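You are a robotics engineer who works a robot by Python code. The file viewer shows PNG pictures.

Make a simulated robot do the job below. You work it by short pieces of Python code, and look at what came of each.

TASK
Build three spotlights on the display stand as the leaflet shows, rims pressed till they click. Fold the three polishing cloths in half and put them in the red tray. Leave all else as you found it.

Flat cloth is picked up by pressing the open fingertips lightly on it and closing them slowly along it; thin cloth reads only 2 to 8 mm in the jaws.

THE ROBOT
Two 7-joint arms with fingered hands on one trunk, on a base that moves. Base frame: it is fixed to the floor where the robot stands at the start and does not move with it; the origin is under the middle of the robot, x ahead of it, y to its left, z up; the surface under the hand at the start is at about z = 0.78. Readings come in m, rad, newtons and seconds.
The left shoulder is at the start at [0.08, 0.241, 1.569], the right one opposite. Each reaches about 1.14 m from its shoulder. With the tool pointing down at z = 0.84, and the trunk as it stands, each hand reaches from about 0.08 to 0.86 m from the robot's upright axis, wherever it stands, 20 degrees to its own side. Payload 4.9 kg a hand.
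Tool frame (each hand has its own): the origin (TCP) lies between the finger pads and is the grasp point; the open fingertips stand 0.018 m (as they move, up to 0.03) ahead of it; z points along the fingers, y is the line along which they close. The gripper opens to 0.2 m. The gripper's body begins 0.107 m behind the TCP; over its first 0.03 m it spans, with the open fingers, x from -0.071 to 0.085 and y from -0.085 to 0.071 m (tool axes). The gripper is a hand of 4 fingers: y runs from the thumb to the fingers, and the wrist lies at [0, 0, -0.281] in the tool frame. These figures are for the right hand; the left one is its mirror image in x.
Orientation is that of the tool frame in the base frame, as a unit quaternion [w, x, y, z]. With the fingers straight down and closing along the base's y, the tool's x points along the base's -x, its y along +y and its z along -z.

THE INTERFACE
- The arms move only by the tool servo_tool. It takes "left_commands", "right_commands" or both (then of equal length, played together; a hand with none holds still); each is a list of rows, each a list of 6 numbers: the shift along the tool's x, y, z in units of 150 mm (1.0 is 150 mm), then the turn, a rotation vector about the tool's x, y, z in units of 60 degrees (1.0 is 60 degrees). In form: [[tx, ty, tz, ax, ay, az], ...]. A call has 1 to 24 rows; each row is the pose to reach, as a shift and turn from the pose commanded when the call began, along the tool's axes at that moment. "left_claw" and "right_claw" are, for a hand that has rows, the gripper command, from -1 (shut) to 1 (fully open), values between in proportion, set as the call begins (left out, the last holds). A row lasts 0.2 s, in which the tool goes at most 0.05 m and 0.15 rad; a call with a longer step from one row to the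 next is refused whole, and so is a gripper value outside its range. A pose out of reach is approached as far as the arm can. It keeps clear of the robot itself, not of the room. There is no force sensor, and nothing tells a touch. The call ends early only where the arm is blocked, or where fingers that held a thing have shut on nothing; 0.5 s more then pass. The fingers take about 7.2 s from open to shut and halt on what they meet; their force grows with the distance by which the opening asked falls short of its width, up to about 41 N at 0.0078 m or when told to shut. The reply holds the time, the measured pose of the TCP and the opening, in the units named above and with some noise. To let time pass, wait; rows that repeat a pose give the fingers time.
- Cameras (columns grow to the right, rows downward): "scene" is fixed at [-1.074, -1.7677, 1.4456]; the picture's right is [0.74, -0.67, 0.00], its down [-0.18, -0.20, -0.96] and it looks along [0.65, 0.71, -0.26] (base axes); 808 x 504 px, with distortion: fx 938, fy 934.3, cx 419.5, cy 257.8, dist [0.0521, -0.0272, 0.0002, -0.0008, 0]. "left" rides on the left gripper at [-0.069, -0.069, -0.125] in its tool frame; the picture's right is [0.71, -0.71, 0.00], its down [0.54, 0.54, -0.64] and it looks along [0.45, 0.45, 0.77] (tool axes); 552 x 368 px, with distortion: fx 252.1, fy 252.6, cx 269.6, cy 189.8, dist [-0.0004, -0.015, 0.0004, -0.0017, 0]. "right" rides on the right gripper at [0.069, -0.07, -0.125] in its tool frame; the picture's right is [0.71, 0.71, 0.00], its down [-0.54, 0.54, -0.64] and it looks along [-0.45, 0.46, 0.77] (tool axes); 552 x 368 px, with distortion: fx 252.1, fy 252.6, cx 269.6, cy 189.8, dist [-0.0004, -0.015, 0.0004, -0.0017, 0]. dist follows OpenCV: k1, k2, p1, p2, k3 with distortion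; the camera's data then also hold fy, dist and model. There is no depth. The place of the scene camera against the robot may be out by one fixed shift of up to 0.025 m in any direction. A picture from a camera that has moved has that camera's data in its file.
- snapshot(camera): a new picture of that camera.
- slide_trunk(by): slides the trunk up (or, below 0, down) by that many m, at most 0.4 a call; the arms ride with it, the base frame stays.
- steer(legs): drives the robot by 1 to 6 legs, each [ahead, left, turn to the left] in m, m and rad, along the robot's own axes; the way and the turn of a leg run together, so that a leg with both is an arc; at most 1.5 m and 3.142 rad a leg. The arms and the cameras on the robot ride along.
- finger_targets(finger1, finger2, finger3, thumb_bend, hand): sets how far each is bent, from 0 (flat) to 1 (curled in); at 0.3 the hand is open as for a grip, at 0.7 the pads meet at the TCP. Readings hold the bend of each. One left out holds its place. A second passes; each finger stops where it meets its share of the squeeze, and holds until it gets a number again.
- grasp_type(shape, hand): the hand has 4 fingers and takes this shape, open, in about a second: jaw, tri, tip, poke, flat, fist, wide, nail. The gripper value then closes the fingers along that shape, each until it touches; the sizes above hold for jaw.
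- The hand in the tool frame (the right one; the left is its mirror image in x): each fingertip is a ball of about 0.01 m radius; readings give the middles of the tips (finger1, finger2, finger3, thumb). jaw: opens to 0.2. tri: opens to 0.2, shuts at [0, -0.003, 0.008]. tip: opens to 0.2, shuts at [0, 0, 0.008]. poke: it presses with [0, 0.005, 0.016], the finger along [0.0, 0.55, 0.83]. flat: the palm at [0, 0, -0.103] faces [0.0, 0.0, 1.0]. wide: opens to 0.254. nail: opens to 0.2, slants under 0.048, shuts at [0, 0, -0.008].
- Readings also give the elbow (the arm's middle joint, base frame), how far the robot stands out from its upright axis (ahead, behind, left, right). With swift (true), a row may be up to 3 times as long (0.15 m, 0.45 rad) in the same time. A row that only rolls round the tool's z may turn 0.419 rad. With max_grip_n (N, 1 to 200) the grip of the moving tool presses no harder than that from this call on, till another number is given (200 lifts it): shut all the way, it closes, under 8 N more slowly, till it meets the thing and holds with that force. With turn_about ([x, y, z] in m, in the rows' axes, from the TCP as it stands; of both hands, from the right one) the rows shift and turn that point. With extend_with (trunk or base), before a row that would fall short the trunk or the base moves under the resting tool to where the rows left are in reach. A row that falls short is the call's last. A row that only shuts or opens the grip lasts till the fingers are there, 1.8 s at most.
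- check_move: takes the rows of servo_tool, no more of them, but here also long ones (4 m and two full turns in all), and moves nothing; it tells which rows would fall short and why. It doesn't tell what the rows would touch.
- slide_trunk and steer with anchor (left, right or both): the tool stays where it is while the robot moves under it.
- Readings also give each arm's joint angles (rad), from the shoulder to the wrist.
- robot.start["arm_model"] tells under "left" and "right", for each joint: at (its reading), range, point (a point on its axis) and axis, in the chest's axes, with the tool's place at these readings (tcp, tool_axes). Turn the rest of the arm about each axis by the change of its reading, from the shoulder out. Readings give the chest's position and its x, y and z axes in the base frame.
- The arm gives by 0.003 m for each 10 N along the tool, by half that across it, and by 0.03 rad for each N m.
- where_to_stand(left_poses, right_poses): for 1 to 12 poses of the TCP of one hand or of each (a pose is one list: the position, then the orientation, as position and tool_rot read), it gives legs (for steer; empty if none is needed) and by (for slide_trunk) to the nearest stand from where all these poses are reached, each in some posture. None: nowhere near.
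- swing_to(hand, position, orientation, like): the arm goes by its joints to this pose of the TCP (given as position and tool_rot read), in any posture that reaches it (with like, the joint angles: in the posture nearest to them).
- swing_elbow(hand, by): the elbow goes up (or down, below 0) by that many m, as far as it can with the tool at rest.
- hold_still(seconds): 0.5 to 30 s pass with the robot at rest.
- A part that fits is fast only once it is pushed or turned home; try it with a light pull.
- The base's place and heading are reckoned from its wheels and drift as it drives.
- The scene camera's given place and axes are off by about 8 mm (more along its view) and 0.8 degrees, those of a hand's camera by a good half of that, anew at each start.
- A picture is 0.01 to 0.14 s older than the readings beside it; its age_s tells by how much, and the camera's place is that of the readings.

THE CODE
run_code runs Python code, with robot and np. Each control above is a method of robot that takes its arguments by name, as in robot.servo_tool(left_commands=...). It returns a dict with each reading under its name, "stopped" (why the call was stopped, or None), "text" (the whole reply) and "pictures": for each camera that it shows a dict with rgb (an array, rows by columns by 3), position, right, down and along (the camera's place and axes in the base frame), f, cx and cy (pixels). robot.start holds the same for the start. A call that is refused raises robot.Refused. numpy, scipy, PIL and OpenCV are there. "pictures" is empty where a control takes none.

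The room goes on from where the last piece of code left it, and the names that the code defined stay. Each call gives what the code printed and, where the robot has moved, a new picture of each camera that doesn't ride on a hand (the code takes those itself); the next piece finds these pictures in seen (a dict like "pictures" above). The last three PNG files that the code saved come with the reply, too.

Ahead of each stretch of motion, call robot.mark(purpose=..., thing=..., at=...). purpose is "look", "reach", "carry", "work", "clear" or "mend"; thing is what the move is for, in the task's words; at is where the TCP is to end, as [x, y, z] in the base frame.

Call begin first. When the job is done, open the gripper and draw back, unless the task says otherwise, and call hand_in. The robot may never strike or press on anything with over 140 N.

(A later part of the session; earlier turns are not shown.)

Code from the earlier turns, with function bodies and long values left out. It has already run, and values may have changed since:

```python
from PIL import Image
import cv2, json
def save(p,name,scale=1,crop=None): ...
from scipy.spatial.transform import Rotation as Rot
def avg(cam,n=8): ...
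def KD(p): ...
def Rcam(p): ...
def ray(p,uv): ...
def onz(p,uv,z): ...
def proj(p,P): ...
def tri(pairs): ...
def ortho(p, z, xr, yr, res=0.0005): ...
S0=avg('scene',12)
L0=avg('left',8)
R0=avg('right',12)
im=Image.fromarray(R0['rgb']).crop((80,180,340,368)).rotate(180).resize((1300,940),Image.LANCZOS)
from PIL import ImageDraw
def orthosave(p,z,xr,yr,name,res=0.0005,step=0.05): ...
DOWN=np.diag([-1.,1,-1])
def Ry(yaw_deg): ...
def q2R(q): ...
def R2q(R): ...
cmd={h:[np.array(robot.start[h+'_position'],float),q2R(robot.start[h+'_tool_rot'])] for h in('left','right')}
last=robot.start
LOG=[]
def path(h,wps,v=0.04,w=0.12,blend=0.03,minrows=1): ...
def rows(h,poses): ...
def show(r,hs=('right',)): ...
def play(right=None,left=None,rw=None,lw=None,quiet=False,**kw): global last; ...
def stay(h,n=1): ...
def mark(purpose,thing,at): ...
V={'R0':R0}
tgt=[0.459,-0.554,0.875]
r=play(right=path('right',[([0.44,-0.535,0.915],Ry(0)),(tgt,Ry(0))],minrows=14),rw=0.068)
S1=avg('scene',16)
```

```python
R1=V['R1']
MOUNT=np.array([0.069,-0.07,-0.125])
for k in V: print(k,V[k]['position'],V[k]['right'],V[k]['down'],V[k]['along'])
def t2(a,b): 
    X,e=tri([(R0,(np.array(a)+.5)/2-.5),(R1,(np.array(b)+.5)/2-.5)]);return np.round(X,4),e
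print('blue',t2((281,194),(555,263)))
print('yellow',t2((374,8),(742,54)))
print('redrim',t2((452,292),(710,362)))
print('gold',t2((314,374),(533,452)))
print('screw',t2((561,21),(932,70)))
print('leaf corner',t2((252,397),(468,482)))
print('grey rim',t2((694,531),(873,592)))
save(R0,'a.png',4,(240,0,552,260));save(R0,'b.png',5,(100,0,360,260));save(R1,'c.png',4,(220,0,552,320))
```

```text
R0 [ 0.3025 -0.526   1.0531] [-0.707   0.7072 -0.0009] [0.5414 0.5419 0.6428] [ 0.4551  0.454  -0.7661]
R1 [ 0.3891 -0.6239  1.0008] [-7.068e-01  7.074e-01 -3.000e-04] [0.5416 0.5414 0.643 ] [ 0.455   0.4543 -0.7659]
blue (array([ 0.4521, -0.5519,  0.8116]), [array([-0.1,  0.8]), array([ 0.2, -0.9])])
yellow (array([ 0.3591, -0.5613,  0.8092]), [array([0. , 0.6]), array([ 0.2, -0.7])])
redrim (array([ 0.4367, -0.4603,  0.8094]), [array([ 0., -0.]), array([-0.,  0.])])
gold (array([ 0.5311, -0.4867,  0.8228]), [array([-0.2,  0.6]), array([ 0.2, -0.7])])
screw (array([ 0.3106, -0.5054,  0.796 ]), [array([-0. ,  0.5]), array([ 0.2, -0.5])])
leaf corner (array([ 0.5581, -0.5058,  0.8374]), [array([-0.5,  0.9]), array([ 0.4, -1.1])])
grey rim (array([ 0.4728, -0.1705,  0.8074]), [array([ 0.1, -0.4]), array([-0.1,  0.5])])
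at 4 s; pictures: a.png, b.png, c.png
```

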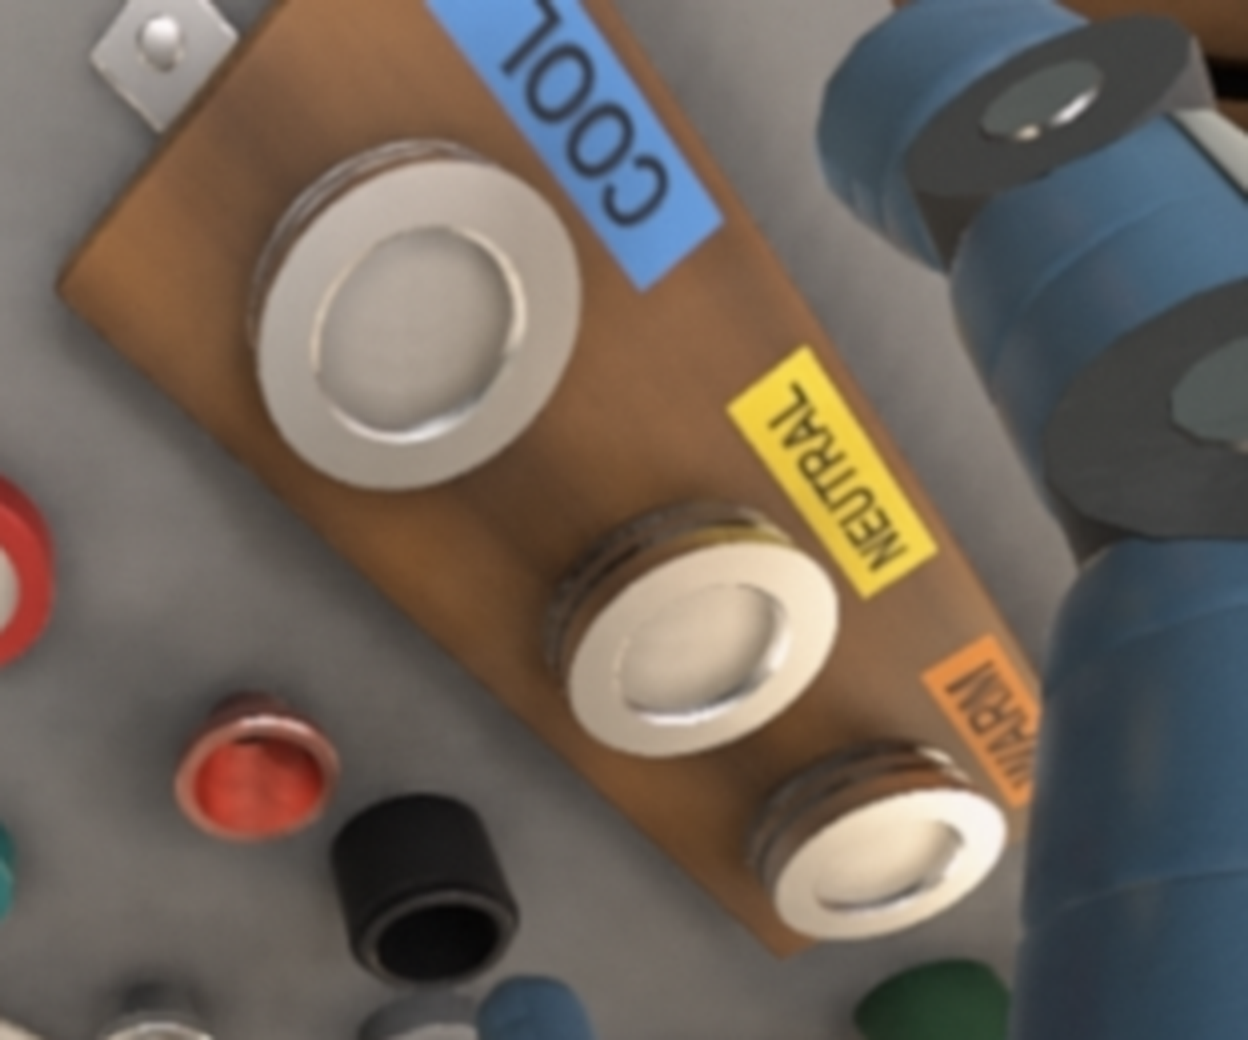

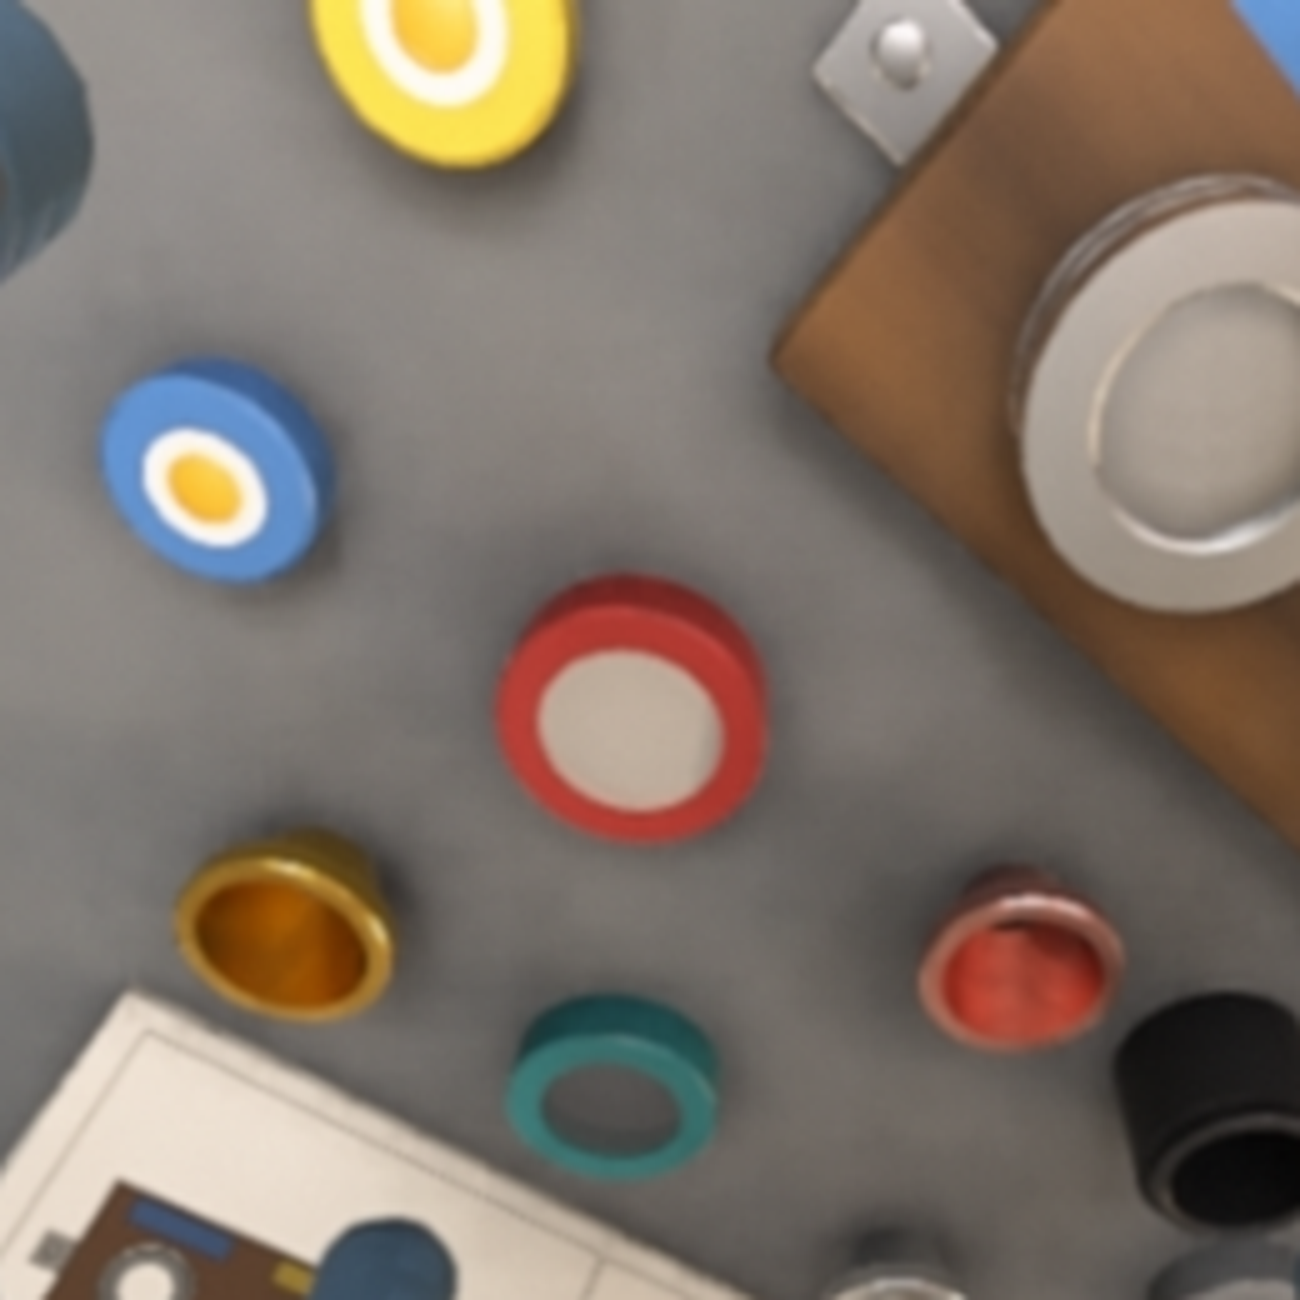

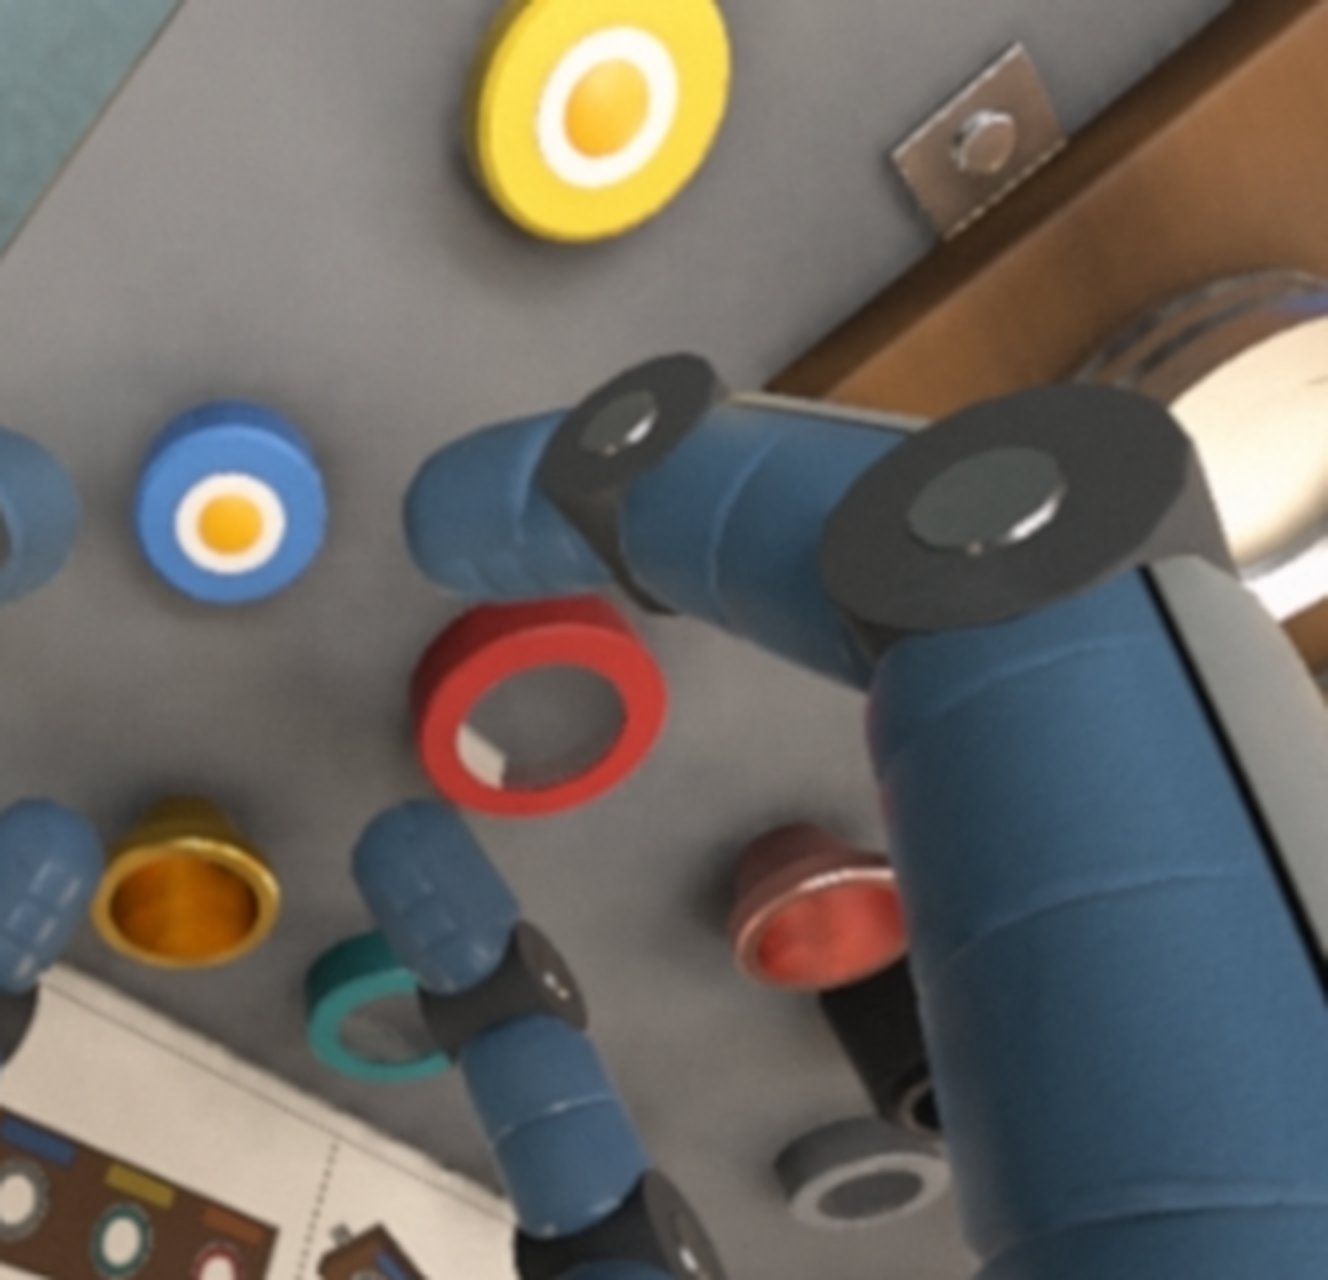

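```python
from scipy.ndimage import map_coordinates, gaussian_filter1d
from scipy.optimize import least_squares
ps=[robot.snapshot(camera='right')['pictures']['right'] for i in range(4)]
print([q['position'] for q in ps])
def mountR(h):
    s=1 if h=='right' else -1
    al=np.array([-0.455*s,0.4545,0.7658]);ri=np.array([0.7071,0.7071*s,0]);al/=np.linalg.norm(al);ri-=al*(ri@al);ri/=np.linalg.norm(ri)
    return np.array([ri,np.cross(al,ri),al])
MT={'right':np.array([0.0690,-0.0700,-0.125]),'left':np.array([-0.069,-0.069,-0.125])}
print(mountR('right'),mountR('left'))
CAL={'right':np.zeros(6),'left':np.zeros(6)}
def toolpose(p,h='right'):
    Rt=Rcam(p).T@mountR(h); return np.array(p['position'])-Rt@MT[h],Rt
def corr(p,h='right',c=None):
    c=CAL[h] if c is None else c
    pt,Rt=toolpose(p,h);q=dict(p)
    M=mountR(h)@Rot.from_rotvec(c[3:]).as_matrix().T@Rt.T
    q['position']=pt+Rt@(MT[h]+c[:3]);q['right'],q['down'],q['along']=M;return q
def intool(p,h='right',c=None):
    c=CAL[h] if c is None else c
    q=dict(p);q['position']=MT[h]+c[:3];q['right'],q['down'],q['along']=mountR(h)@Rot.from_rotvec(c[3:]).as_matrix().T;return q
def sphere_sil(p,C,r,n=48):
    d=np.array(C)-p['position'];D=np.linalg.norm(d);d/=D
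    a=np.cross(d,[0.3,0.1,1]);a/=np.linalg.norm(a);b=np.cross(d,a);t=np.linspace(0,2*np.pi,n,endpoint=False)
    N=np.cos(t)[:,None]*a+np.sin(t)[:,None]*b
    s=r/D
    N=N*np.sqrt(1-s*s)-d*s
    return np.array(C)+r*N,N
def overlay(p,curves,name,scale=3,crop=None,pts=None):
    crop=crop or (0,0,p['rgb'].shape[1],p['rgb'].shape[0])
    im=Image.fromarray(p['rgb']).crop(crop);im=im.resize((im.width*scale,im.height*scale),Image.BICUBIC);d=ImageDraw.Draw(im)
    for c in curves:
        for u,v in proj(p,c).reshape(-1,2):
            x=(u+.5-crop[0])*scale;y=(v+.5-crop[1])*scale;d.ellipse([x-1,y-1,x+1,y+1],fill=(0,255,0))
    if pts is not None:
        for u,v in pts:
            x=(u+.5-crop[0])*scale;y=(v+.5-crop[1])*scale;d.ellipse([x-1,y-1,x+1,y+1],fill=(255,0,255))
    im.save(name)
def tipsw(a): return np.array([[a,0,.008],[0,a,.008],[-a,0,.008],[0,-a,.008]])
q=intool(R1);overlay(q,[sphere_sil(q,c,0.01)[0] for c in tipsw(0.044)],'a.png',5,(160,80,400,280))
q=intool(R0);overlay(q,[sphere_sil(q,c,0.01)[0] for c in tipsw(0.11)],'b.png',2)
print(toolpose(R0),toolpose(R1))
```

```text
[array([ 0.3891, -0.6239,  1.0008]), array([ 0.3891, -0.6239,  1.0008]), array([ 0.3891, -0.6239,  1.0008]), array([ 0.3891, -0.6239,  1.0008])]
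[[ 7.06945966e-01  7.07267508e-01  2.70739050e-04]
 [-5.41490253e-01  5.41490253e-01 -6.43099223e-01]
 [-4.54989788e-01  4.54489799e-01  7.65782812e-01]] [[ 7.06945966e-01 -7.07267508e-01 -2.70739050e-04]
 [ 5.41490253e-01  5.41490253e-01 -6.43099223e-01]
 [ 4.54989788e-01  4.54489799e-01  7.65782812e-01]]
(array([ 0.37151463, -0.45608399,  0.92806108]), array([[-9.99999989e-01, -4.18272742e-05,  1.40478764e-04],
       [-4.19248860e-05,  9.99999758e-01, -6.94919945e-04],
       [-1.40449663e-04, -6.94925827e-04, -9.99999749e-01]])) (array([ 0.45810455, -0.55392711,  0.87578733]), array([[-9.99999978e-01,  1.98102796e-04, -7.45548613e-05],
       [ 1.98110808e-04,  9.99999975e-01, -1.07469290e-04],
       [ 7.45335694e-05, -1.07484058e-04, -9.99999991e-01]]))
at 4 s; pictures: a.png, b.png
```

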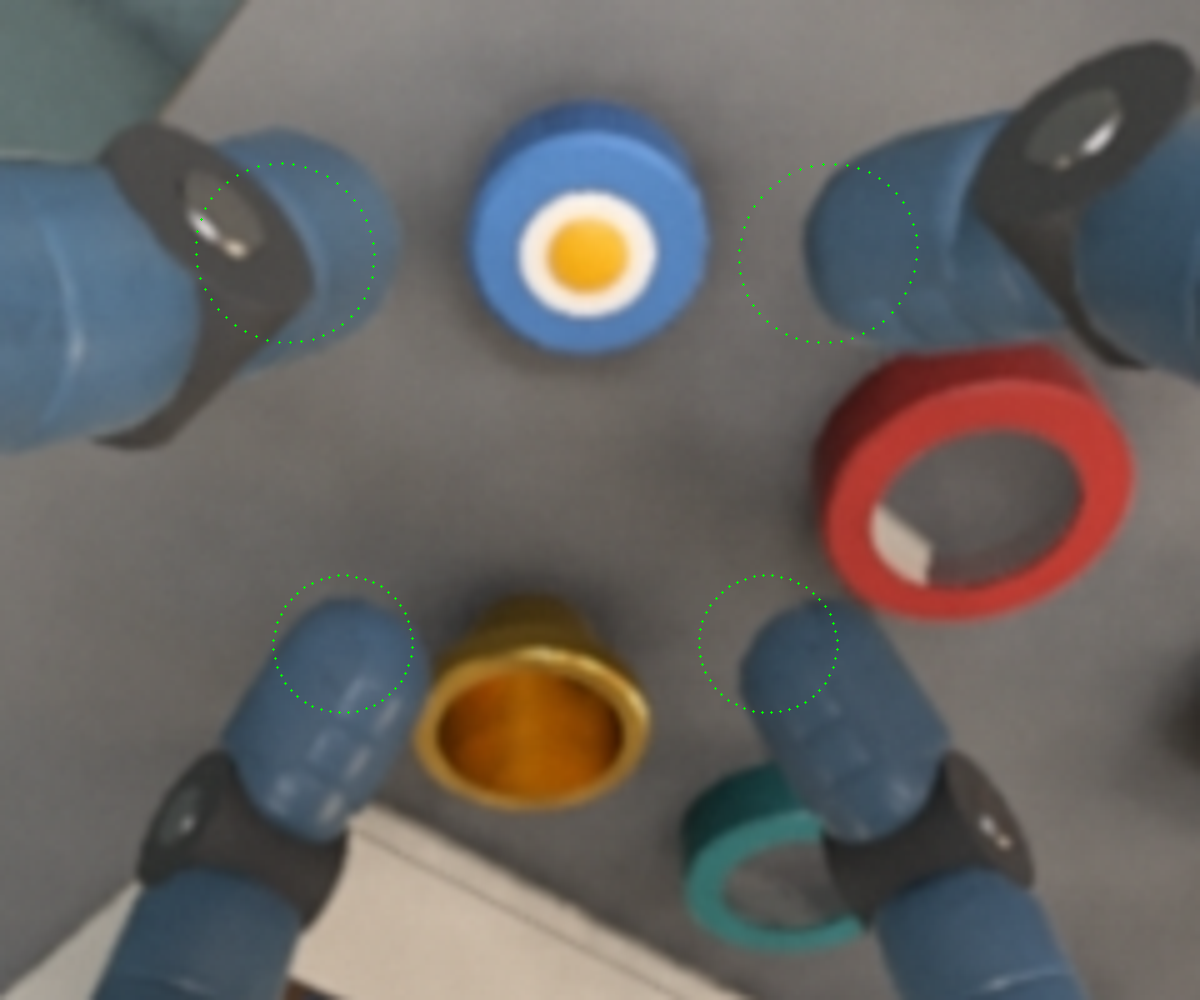

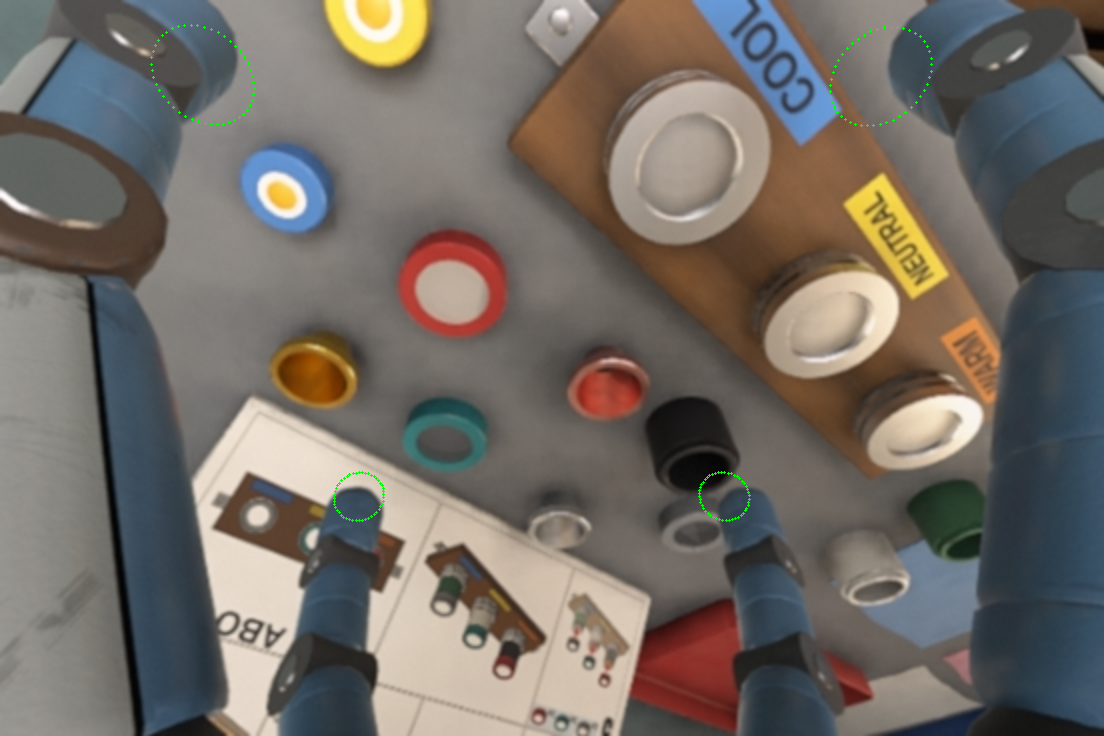

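```python
def edges(p,uv,nrm,half=2.5,sig=0.7,minmag=4):
    img=p['rgb'].astype(float);t=np.arange(-half-2,half+2.001,0.1);out=[];mag=[]
    H,W=img.shape[:2]
    for (u,v),(a,b) in zip(uv,nrm):
        if not(3<u<W-4 and 3<v<H-4): out.append((np.nan,np.nan));mag.append(0);continue
        pr=np.zeros((len(t),3))
        for s in(-0.7,0,0.7):
            pr+=np.stack([map_coordinates(img[...,c],[v+b*t+a*s,u+a*t-b*s],order=1,mode='nearest') for c in range(3)],1)/3
        g=np.linalg.norm(gaussian_filter1d(pr,sig*10,axis=0,order=1,mode='nearest'),axis=1)*10
        g2=g[20:-20];i=np.argmax(g2)
        if i==0 or i==len(g2)-1 or g2[i]<minmag: out.append((np.nan,np.nan));mag.append(0);continue
        tt=t[20+i];out.append((u+a*tt,v+b*tt));mag.append(g2[i])
    return np.array(out),np.array(mag)
def pc(a,sc,crop): return np.array([(a[0])/sc+crop[0]-.5,(a[1])/sc+crop[1]-.5])
obs=[(tipsw(.044)[3],pc((298,232),5,(160,80))),(tipsw(.044)[0],pc((903,243),5,(160,80))),(tipsw(.044)[2],pc((356,672),5,(160,80))),(tipsw(.044)[1],pc((816,672),5,(160,80))),
(tipsw(.11)[3],pc((178,52),2,(0,0))),(tipsw(.11)[0],pc((948,52),2,(0,0))),(tipsw(.11)[2],pc((354,514),2,(0,0))),(tipsw(.11)[1],pc((745,514),2,(0,0)))]
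f=lambda c:np.concatenate([proj(intool(R1,c=c),P)-uv for P,uv in obs])
s=least_squares(f,np.zeros(6));print(s.x,np.round(s.fun,1));c0=s.x
def tip_edges(p,tips,c,h='right',r=0.01,slant=35,half=2.5,lim=0.05):
    q=intool(p,h,c);E=[]
    for C in tips:
        P,N=sphere_sil(q,C,r,72);rad=np.r_[C[:2]/np.linalg.norm(C[:2]),0]
        ax=-rad*np.sin(np.radians(slant))+np.array([0,0,np.cos(np.radians(slant))])
        m=N@ax>lim
        uv=proj(q,P[m]).reshape(-1,2);n=proj(q,P[m]+N[m]*1e-4).reshape(-1,2)-uv;n/=np.linalg.norm(n,axis=1)[:,None]
        e,mg=edges(p,uv,n,half);e=e[mg>0];E.append((np.array(C),e))
    return E
def tipres(p,E,c,r,h='right'):
    q=intool(p,h,c);o=[]
    for C,e in E:
        if len(e)==0: continue
        d=ray(q,e);v=C-q['position'];D=np.linalg.norm(v)
        o.append((np.linalg.norm(np.cross(d,v),axis=1)-r)/D*252)
    return np.concatenate(o)
c=c0;rr=0.01
for it in range(3):
    E1=tip_edges(R1,tipsw(.044),c,r=rr,half=3 if it==0 else 2);E0=tip_edges(R0,tipsw(.1096),c,r=rr,slant=0,half=3 if it==0 else 2)
    s=least_squares(lambda x:np.r_[tipres(R1,E1,x[:6],x[6]),tipres(R0,E0,x[:6],x[6])],np.r_[c,rr],loss='soft_l1',f_scale=0.3,x_scale=0.001)
    c=s.x[:6];rr=s.x[6];print(np.round(c[:3]*1000,2),np.round(np.degrees(c[3:]),2),rr,np.std(s.fun),len(s.fun))
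q=intool(R1,c=c);overlay(q,[sphere_sil(q,C,rr)[0] for C in tipsw(0.044)],'a.png',5,(160,80,400,280),np.vstack([e for _,e in E1]))
q=intool(R0,c=c);overlay(q,[sphere_sil(q,C,rr)[0] for C in tipsw(0.1096)],'b.png',3,(40,0,520,290),np.vstack([e for _,e in E0]))
```

```text
[-0.00829496  0.00241337  0.01303093  0.00201577  0.00038768 -0.00130403] [-0.1  3.1 -0.8  1.2  0.   0.2  0.2  0.4  0.2 -2.6 -1.  -0.3  1.1 -0.9
  1.4 -0.7]
[-10.2    2.16  13.53] [ 0.04  0.46 -0.47] 0.01033360021504054 0.5265052482001792 240
[-10.21   2.21  13.57] [ 0.05  0.46 -0.48] 0.010348943964746057 0.45956678621880664 237
[-10.2    2.21  13.56] [ 0.05  0.46 -0.49] 0.010351007361594767 0.4599178113866062 237
at 4 s; pictures: a.png, b.png
```

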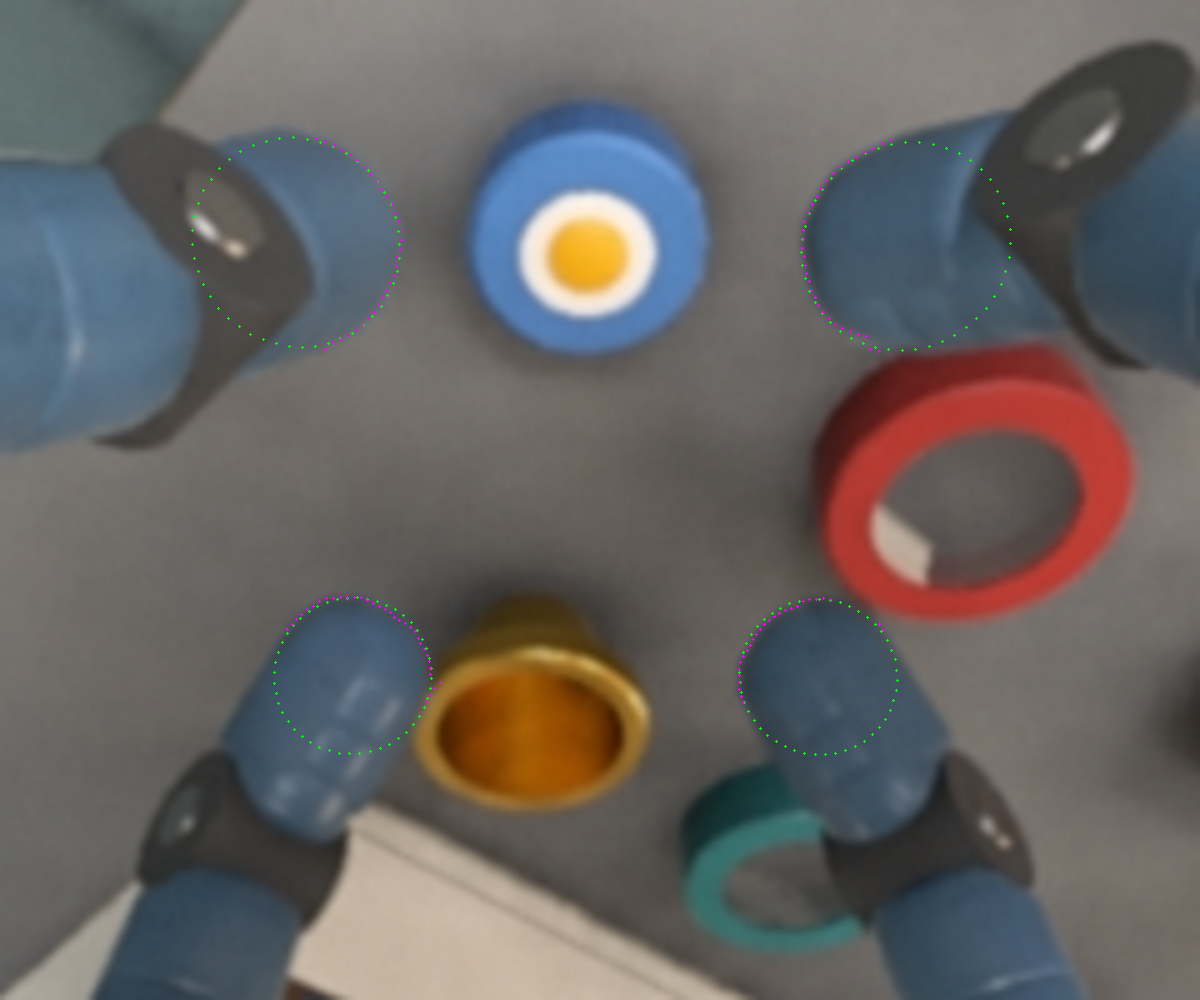

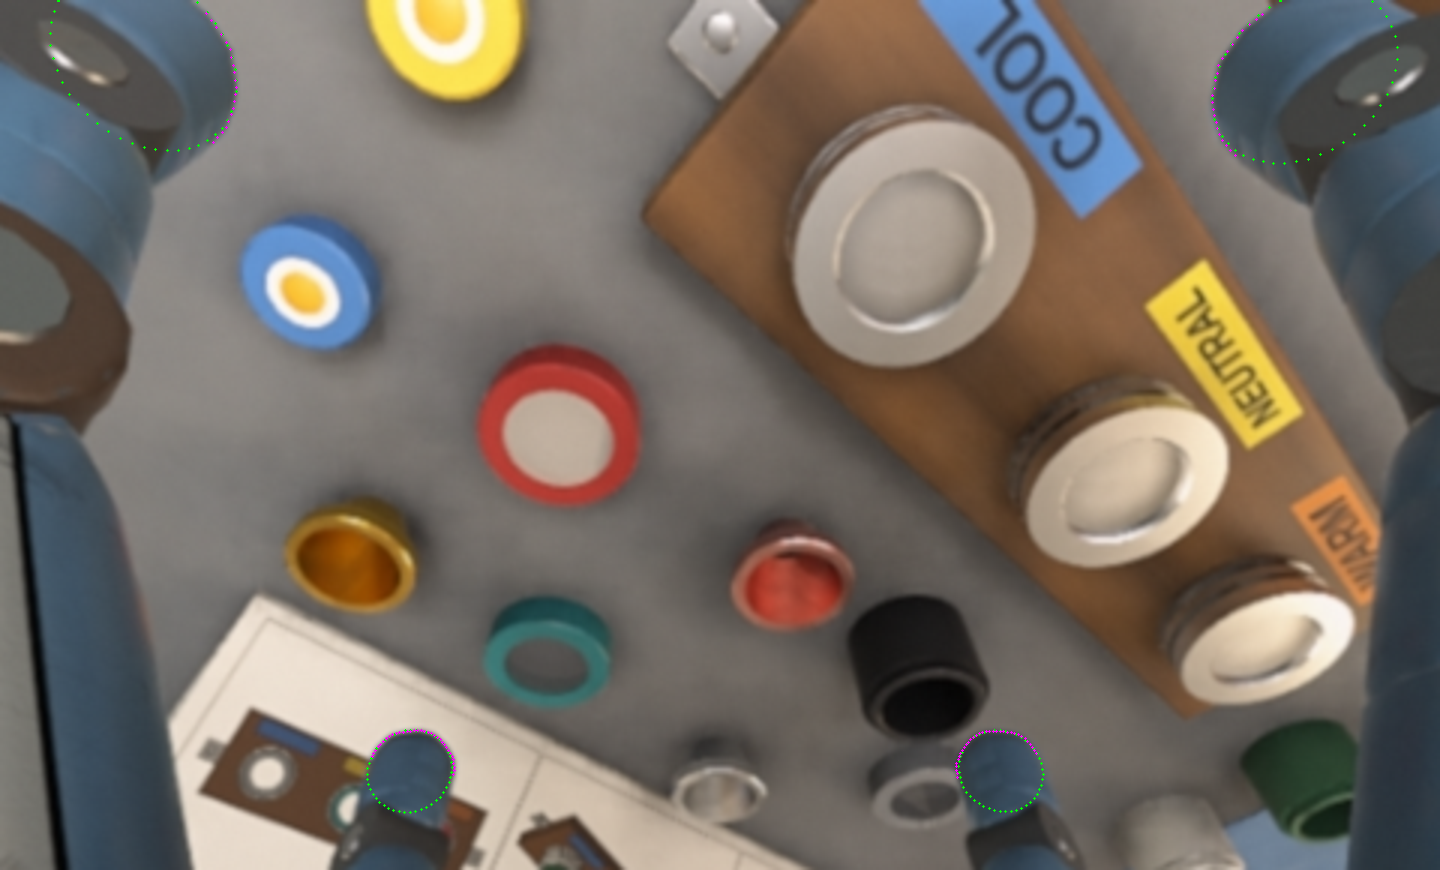

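```python
CAL['right']=c.copy();RTIP=rr
TIPOBS=[(R1,E1),(R0,E0)]
def circ(C,r,n=60,t=None):
    t=np.linspace(0,2*np.pi,n,endpoint=False) if t is None else t
    return np.array(C)+r*np.c_[np.cos(t),np.sin(t),0*t]
def cedges(q,C,r,side='all',half=2.0,n=72,ang=None,minmag=4):
    t=np.linspace(0,2*np.pi,n,endpoint=False);P=circ(C,r,t=t)
    d=(np.array(q['position'])-P)[:,:2];facing=(d[:,0]*np.cos(t)+d[:,1]*np.sin(t))/np.linalg.norm(d,axis=1)
    m={'all':facing>-2,'near':facing>0.2,'far':facing<-0.1}[side]
    if ang is not None:
        mm=np.zeros(n,bool)
        for a0,a1 in ang: mm|=((np.degrees(t)-a0)%360)<=((a1-a0)%360)
        m&=mm
    t=t[m]
    if len(t)<2: return np.zeros((0,2))
    uv=proj(q,circ(C,r,t=t));tg=proj(q,circ(C,r,t=t+0.01))-uv;tg/=np.linalg.norm(tg,axis=1)[:,None]
    e,mg=edges(q,uv,np.c_[tg[:,1],-tg[:,0]],half,minmag=minmag);return e[mg>0]
def cres(q,e,C,r):
    if len(e)==0: return np.zeros(0)
    X=onz(q,e,C[2]).reshape(-1,3);t=np.arctan2(X[:,1]-C[1],X[:,0]-C[0])
    uv=proj(q,circ(C,r,t=t)).reshape(-1,2);tg=proj(q,circ(C,r,t=t+0.001)).reshape(-1,2)-uv;tg/=np.linalg.norm(tg,axis=1)[:,None]
    return (e-uv)[:,0]*tg[:,1]-(e-uv)[:,1]*tg[:,0]
def fitobj(qs,xy,rings,fix=(),halves=(3,2,1.5),name=None,prior=None,sc=6,quiet=False):
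    """rings: list of (zkey,rkey,side); params dict in xy"""
    par=dict(xy);keys=[k for k in par if k not in fix]
    for hf in halves:
        E=[(q,ri,cedges(q,[par['x'],par['y'],par[ri[0]]],par[ri[1]],ri[2],hf,ang=(q.get('ang') if len(ri)<4 else ri[3]))) for q in qs for ri in rings]
        def f(x):
            p_=dict(par);p_.update(zip(keys,x))
            o=[cres(q,e,[p_['x'],p_['y'],p_[ri[0]]],p_[ri[1]]) for q,ri,e in E]
            o.append((np.array(x)-[xy[k] for k in keys])/0.01)
            return np.concatenate(o)
        s=least_squares(f,[par[k] for k in keys],loss='cauchy',f_scale=0.3,x_scale=0.001);par.update(zip(keys,s.x))
    if not quiet: print({k:round(float(v),4) for k,v in par.items()},'n',len(s.fun),'med',np.round(np.median(np.abs(s.fun)),2))
    tiles=[]
    for q in qs:
        cs=[circ([par['x'],par['y'],par[ri[0]]],par[ri[1]],40) for ri in rings];uv=proj(q,np.vstack(cs));m=(uv.max(0)+uv.min(0))/2;hw=int((uv.max(0)-uv.min(0)).max()/2+10)
        crop=(int(m[0])-hw,int(m[1])-hw,int(m[0])+hw,int(m[1])+hw);k=max(2,int(420/(2*hw)))
        overlay(q,cs,'/tmp/t.png',k,crop,np.vstack([e for q_,ri,e in E if q_ is q]));tiles.append(Image.open('/tmp/t.png').copy())
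    TILES.extend(tiles)
    return par
TILES=[]
def flush(name,cols=3):
    global TILES
    w=max(t.width for t in TILES);h=max(t.height for t in TILES);n=len(TILES)
    im=Image.new('RGB',(w*min(cols,n),h*((n+cols-1)//cols)))
    for i,t in enumerate(TILES): im.paste(t,((i%cols)*w,(i//cols)*h))
    im.save(name);TILES.clear()
q0,q1=corr(R0),corr(R1)
def t2(a,b): 
    X,e=tri([(q0,(np.array(a)+.5)/2-.5),(q1,(np.array(b)+.5)/2-.5)]);return np.round(X,4),e
print('blue',t2((281,194),(555,263)),'\nyellow',t2((374,8),(742,54)),'\nredrim',t2((452,292),(710,362)),'\ngold',t2((314,374),(533,452)),'\nscrew',t2((561,21),(932,70)))
X=t2((281,194),(555,263))[0]
pb=fitobj([q0,q1],dict(x=X[0],y=X[1],zw=0.797,rw=0.0115,zt=0.795,r=0.02,zb=0.78),[('zw','rw','all'),('zt','r','all'),('zb','r','near')])
X=t2((374,8),(742,54))[0]
py=fitobj([q0,q1],dict(pb,x=X[0],y=X[1]),[('zw','rw','all'),('zt','r','far')],fix=['zb'])
X=t2((452,292),(710,362))[0]
pr=fitobj([q0,q1],dict(x=X[0],y=X[1],zt=0.797,ri=0.02,r=0.03,zb=0.78),[('zt','ri','all'),('zt','r','all'),('zb','r','near')])
flush('a.png')
```

```text
blue (array([ 0.4607, -0.5488,  0.7963]), [array([-0.1,  0.6]), array([ 0.2, -0.7])]) 
yellow (array([ 0.3674, -0.559 ,  0.7952]), [array([0. , 0.1]), array([ 0. , -0.1])]) 
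redrim (array([ 0.4443, -0.4573,  0.7947]), [array([ 0. , -0.1]), array([-0. ,  0.1])]) 
gold (array([ 0.5395, -0.4827,  0.807 ]), [array([-0.2,  0.6]), array([ 0.2, -0.7])]) 
screw (array([ 0.3183, -0.5036,  0.7826]), [array([ 0., -0.]), array([-0.,  0.])])
{'x': 0.4611, 'y': -0.5486, 'zw': 0.7955, 'rw': 0.0112, 'zt': 0.7926, 'r': 0.0198, 'zb': 0.7794} n 345 med 0.1
{'x': 0.3674, 'y': -0.559, 'zw': 0.7961, 'rw': 0.0111, 'zt': 0.7945, 'r': 0.0195, 'zb': 0.7794} n 170 med 0.09
{'x': 0.4445, 'y': -0.457, 'zt': 0.7953, 'ri': 0.02, 'r': 0.0291, 'zb': 0.7786} n 337 med 0.2
at 4 s; pictures: t.png, a.png
```

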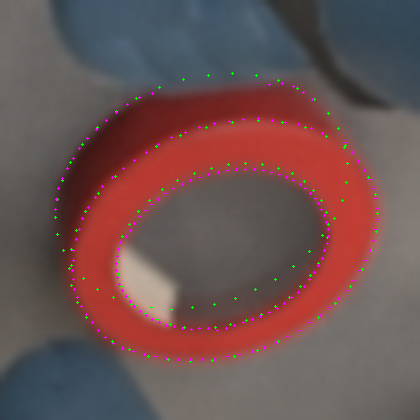

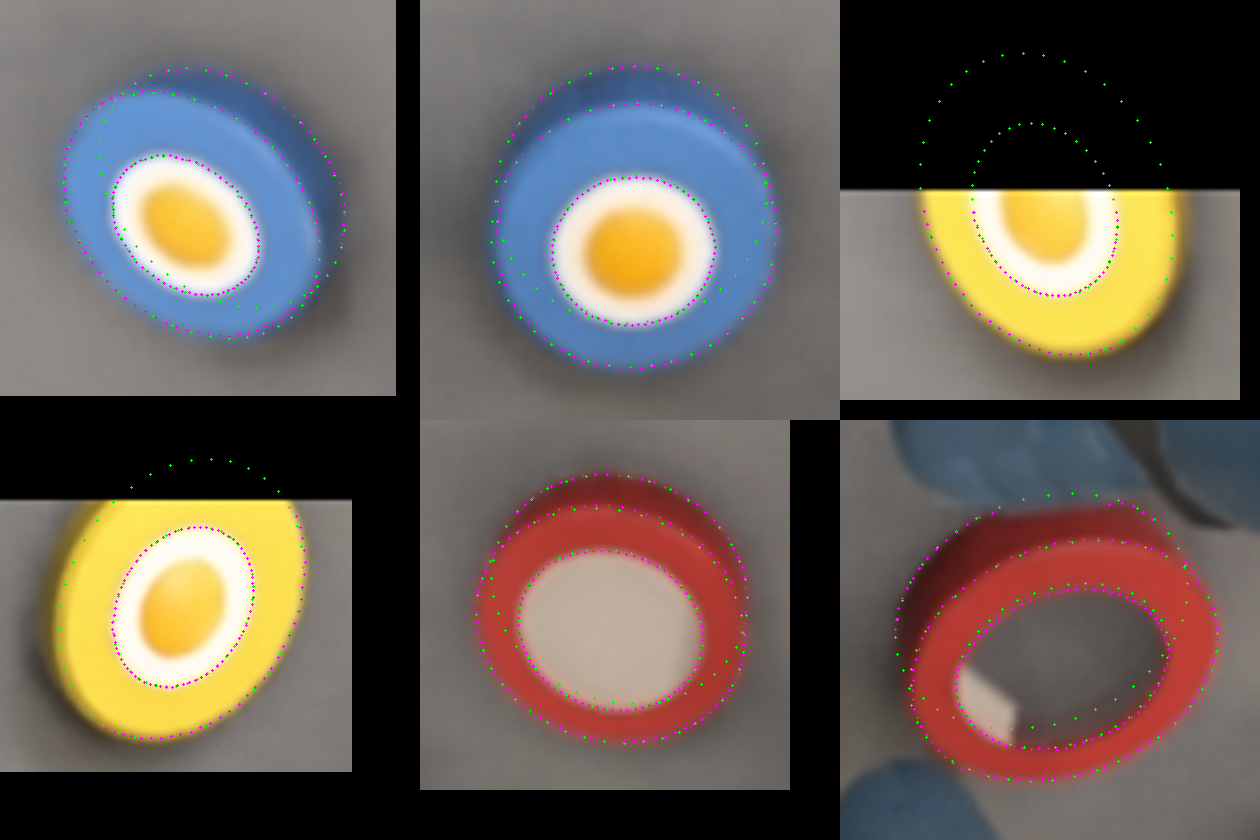

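```python
MTN={'right':np.array([0.0689,-0.0706,-0.1242]),'left':np.array([-0.0694,-0.069,-0.1252])}
def toolpose(p,h='right'):
    Rt=Rcam(p).T@mountR(h); return np.array(p['position'])-Rt@MTN[h],Rt
def sync(h='right',rot=False):
    cmd[h][0]=np.array(last[h+'_position'],float)
    if rot: cmd[h][1]=toolpose(robot.snapshot(camera=h)['pictures'][h],h)[1]
def look(key,h='right',n=5):
    p=avg(h,n);p['tips']=np.array(last[h+'_fingertips']);p['tcp']=np.array(last[h+'_position']);p['hand']=h;V[key]=p
    pt,Rt=toolpose(p,h);print(key,'tcp(pic)',np.round(pt,4),'reading-pic mm',np.round((p['tcp']-pt)*1000,1),'rot',np.round(np.degrees(Rot.from_matrix(Rt@DOWN.T).as_rotvec()),2))
    return corr(p,h)
sync()
g=[0.4610,-0.5479,0.8002]
mark('reach','blue LED module',g)
play(right=path('right',[([g[0],g[1],0.84],Ry(0)),(g,None)],v=0.02,blend=0.015),rw=0.054)
q=look('R2');save(q,'a.png',4,(150,50,410,290))
```

```text
right t 5.5 pos [ 0.4609 -0.5482  0.8011] err mm [-0.1 -0.3  0.9] rot err deg [ 0.11 -0.34  0.  ] w 0.0529 stop None
   tips [[0.0353, 0.0004, 0.0075], [-0.0001, 0.0361, 0.0078], [-0.0319, 0.0, 0.0066], [0.0002, -0.0372, 0.0083]] bend [0.6, 0.59, 0.61, 0.59]
R2 tcp(pic) [ 0.4615 -0.5478  0.7999] reading-pic mm [-0.6 -0.4  1.2] rot [ 0.01 -0.12 -0.01]
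at 6 s; pictures: scene, a.png
```

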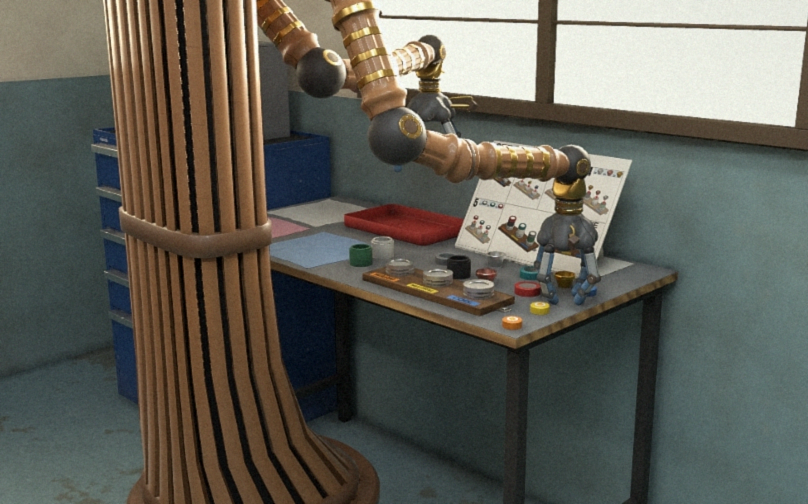

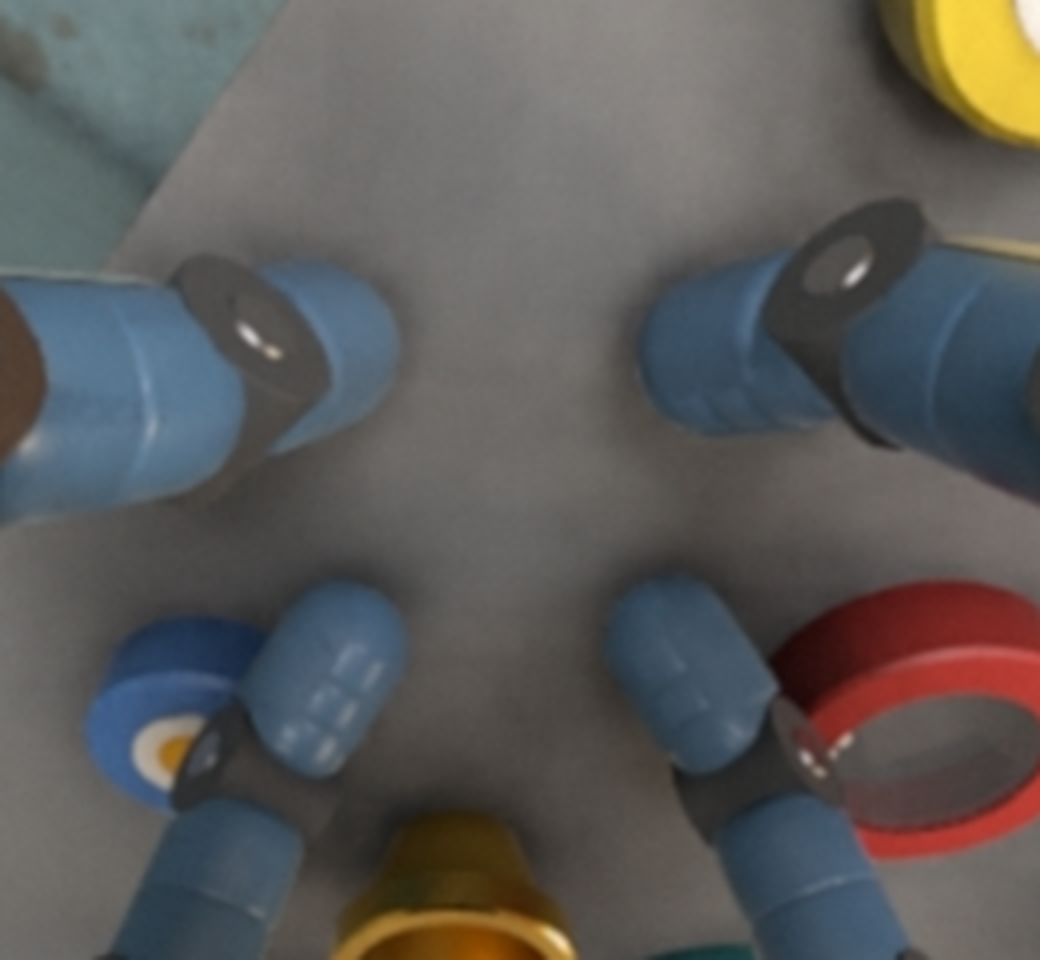

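```python
print(last['text'])
sv=[cmd['right'][0].copy(),cmd['right'][1].copy()]
cmd['right']=[np.array([0.458,-0.5532,0.8767]),Ry(0)]
pp=path('right',[([g[0],g[1],0.84],Ry(0)),(g,None)],v=0.02,blend=0.015)
print(np.round([a for a,b in pp],4));print(np.round(rows('right',pp),3))
cmd['right']=sv
print('blue now',onz(q,pc((178,750),4,(150,50)),0.796))
overlay(q,[circ([0.3674,-0.5583,0.7945],0.0198),circ([0.4445,-0.4563,0.796],0.029),circ([0.461,-0.548,0.794],0.02),circ([0.5395,-0.482,0.808],0.025)],'a.png',2)
S2=avg('scene',8);save(S2,'s.png',6,(470,200,660,345))
```

```text
clock: 5.5
left_position: [0.587, 0.0194, 0.998]
left_tool_rot: [-0.001, -0.001, 1.0, 0.002]
left_width: 0.1999
left_shape: jaw
left_bend: [0.3, 0.3, 0.3, 0.3]
left_fingertips: [[-0.1101, 0.0006, 0.0082], [0.0003, 0.1108, 0.0077], [0.1102, 0.0002, 0.0082], [0.0004, -0.1095, 0.008]]
left_joint angles: [-1.384, 0.782, 1.538, 1.728, -0.791, -1.705, 1.297]
left_elbow: [0.179, -0.062, 1.253]
right_position: [0.4609, -0.5482, 0.8011]
right_tool_rot: [0.003, 0.0, 1.0, 0.001]
right_width: 0.0529
right_shape: jaw
right_bend: [0.6, 0.59, 0.61, 0.59]
right_fingertips: [[0.0353, 0.0004, 0.0075], [-0.0001, 0.0361, 0.0078], [-0.0319, 0.0, 0.0066], [0.0002, -0.0372, 0.0083]]
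right_joint angles: [-1.293, -0.487, 1.438, 1.499, 0.487, -1.438, -1.765]
right_elbow: [0.063, -0.449, 1.172]
right joints allow a turn about the tool's z of: [5.061, -1.745]
trunk travel left (down, up): [-0.587, 0.253]
robot x, y, heading: [-0.0004, -0.0011, 0.001]
stands out: [0.71, 0.3, 0.34, 0.64]
chest position: [0.0033, -0.0037, 1.5694]
chest axes: [[1.0, -0.0001, -0.0021], [0.0002, 1.0, 0.0024], [0.0021, -0.0024, 1.0]]
[[ 0.4587 -0.552   0.8685]
 [ 0.46   -0.5497  0.8522]
 [ 0.4608 -0.5482  0.8358]
 [ 0.461  -0.5479  0.8192]
 [ 0.461  -0.5479  0.806 ]
 [ 0.461  -0.5479  0.8002]]
[[-0.004  0.008  0.054  0.     0.     0.   ]
 [-0.013  0.023  0.163  0.     0.     0.   ]
 [-0.019  0.033  0.273  0.     0.     0.   ]
 [-0.02   0.035  0.383  0.     0.     0.   ]
 [-0.02   0.035  0.471  0.     0.     0.   ]
 [-0.02   0.035  0.51   0.     0.     0.   ]]
blue now [ 0.53723574 -0.55363538  0.796     ]
at 6 s; pictures: a.png, s.png
```

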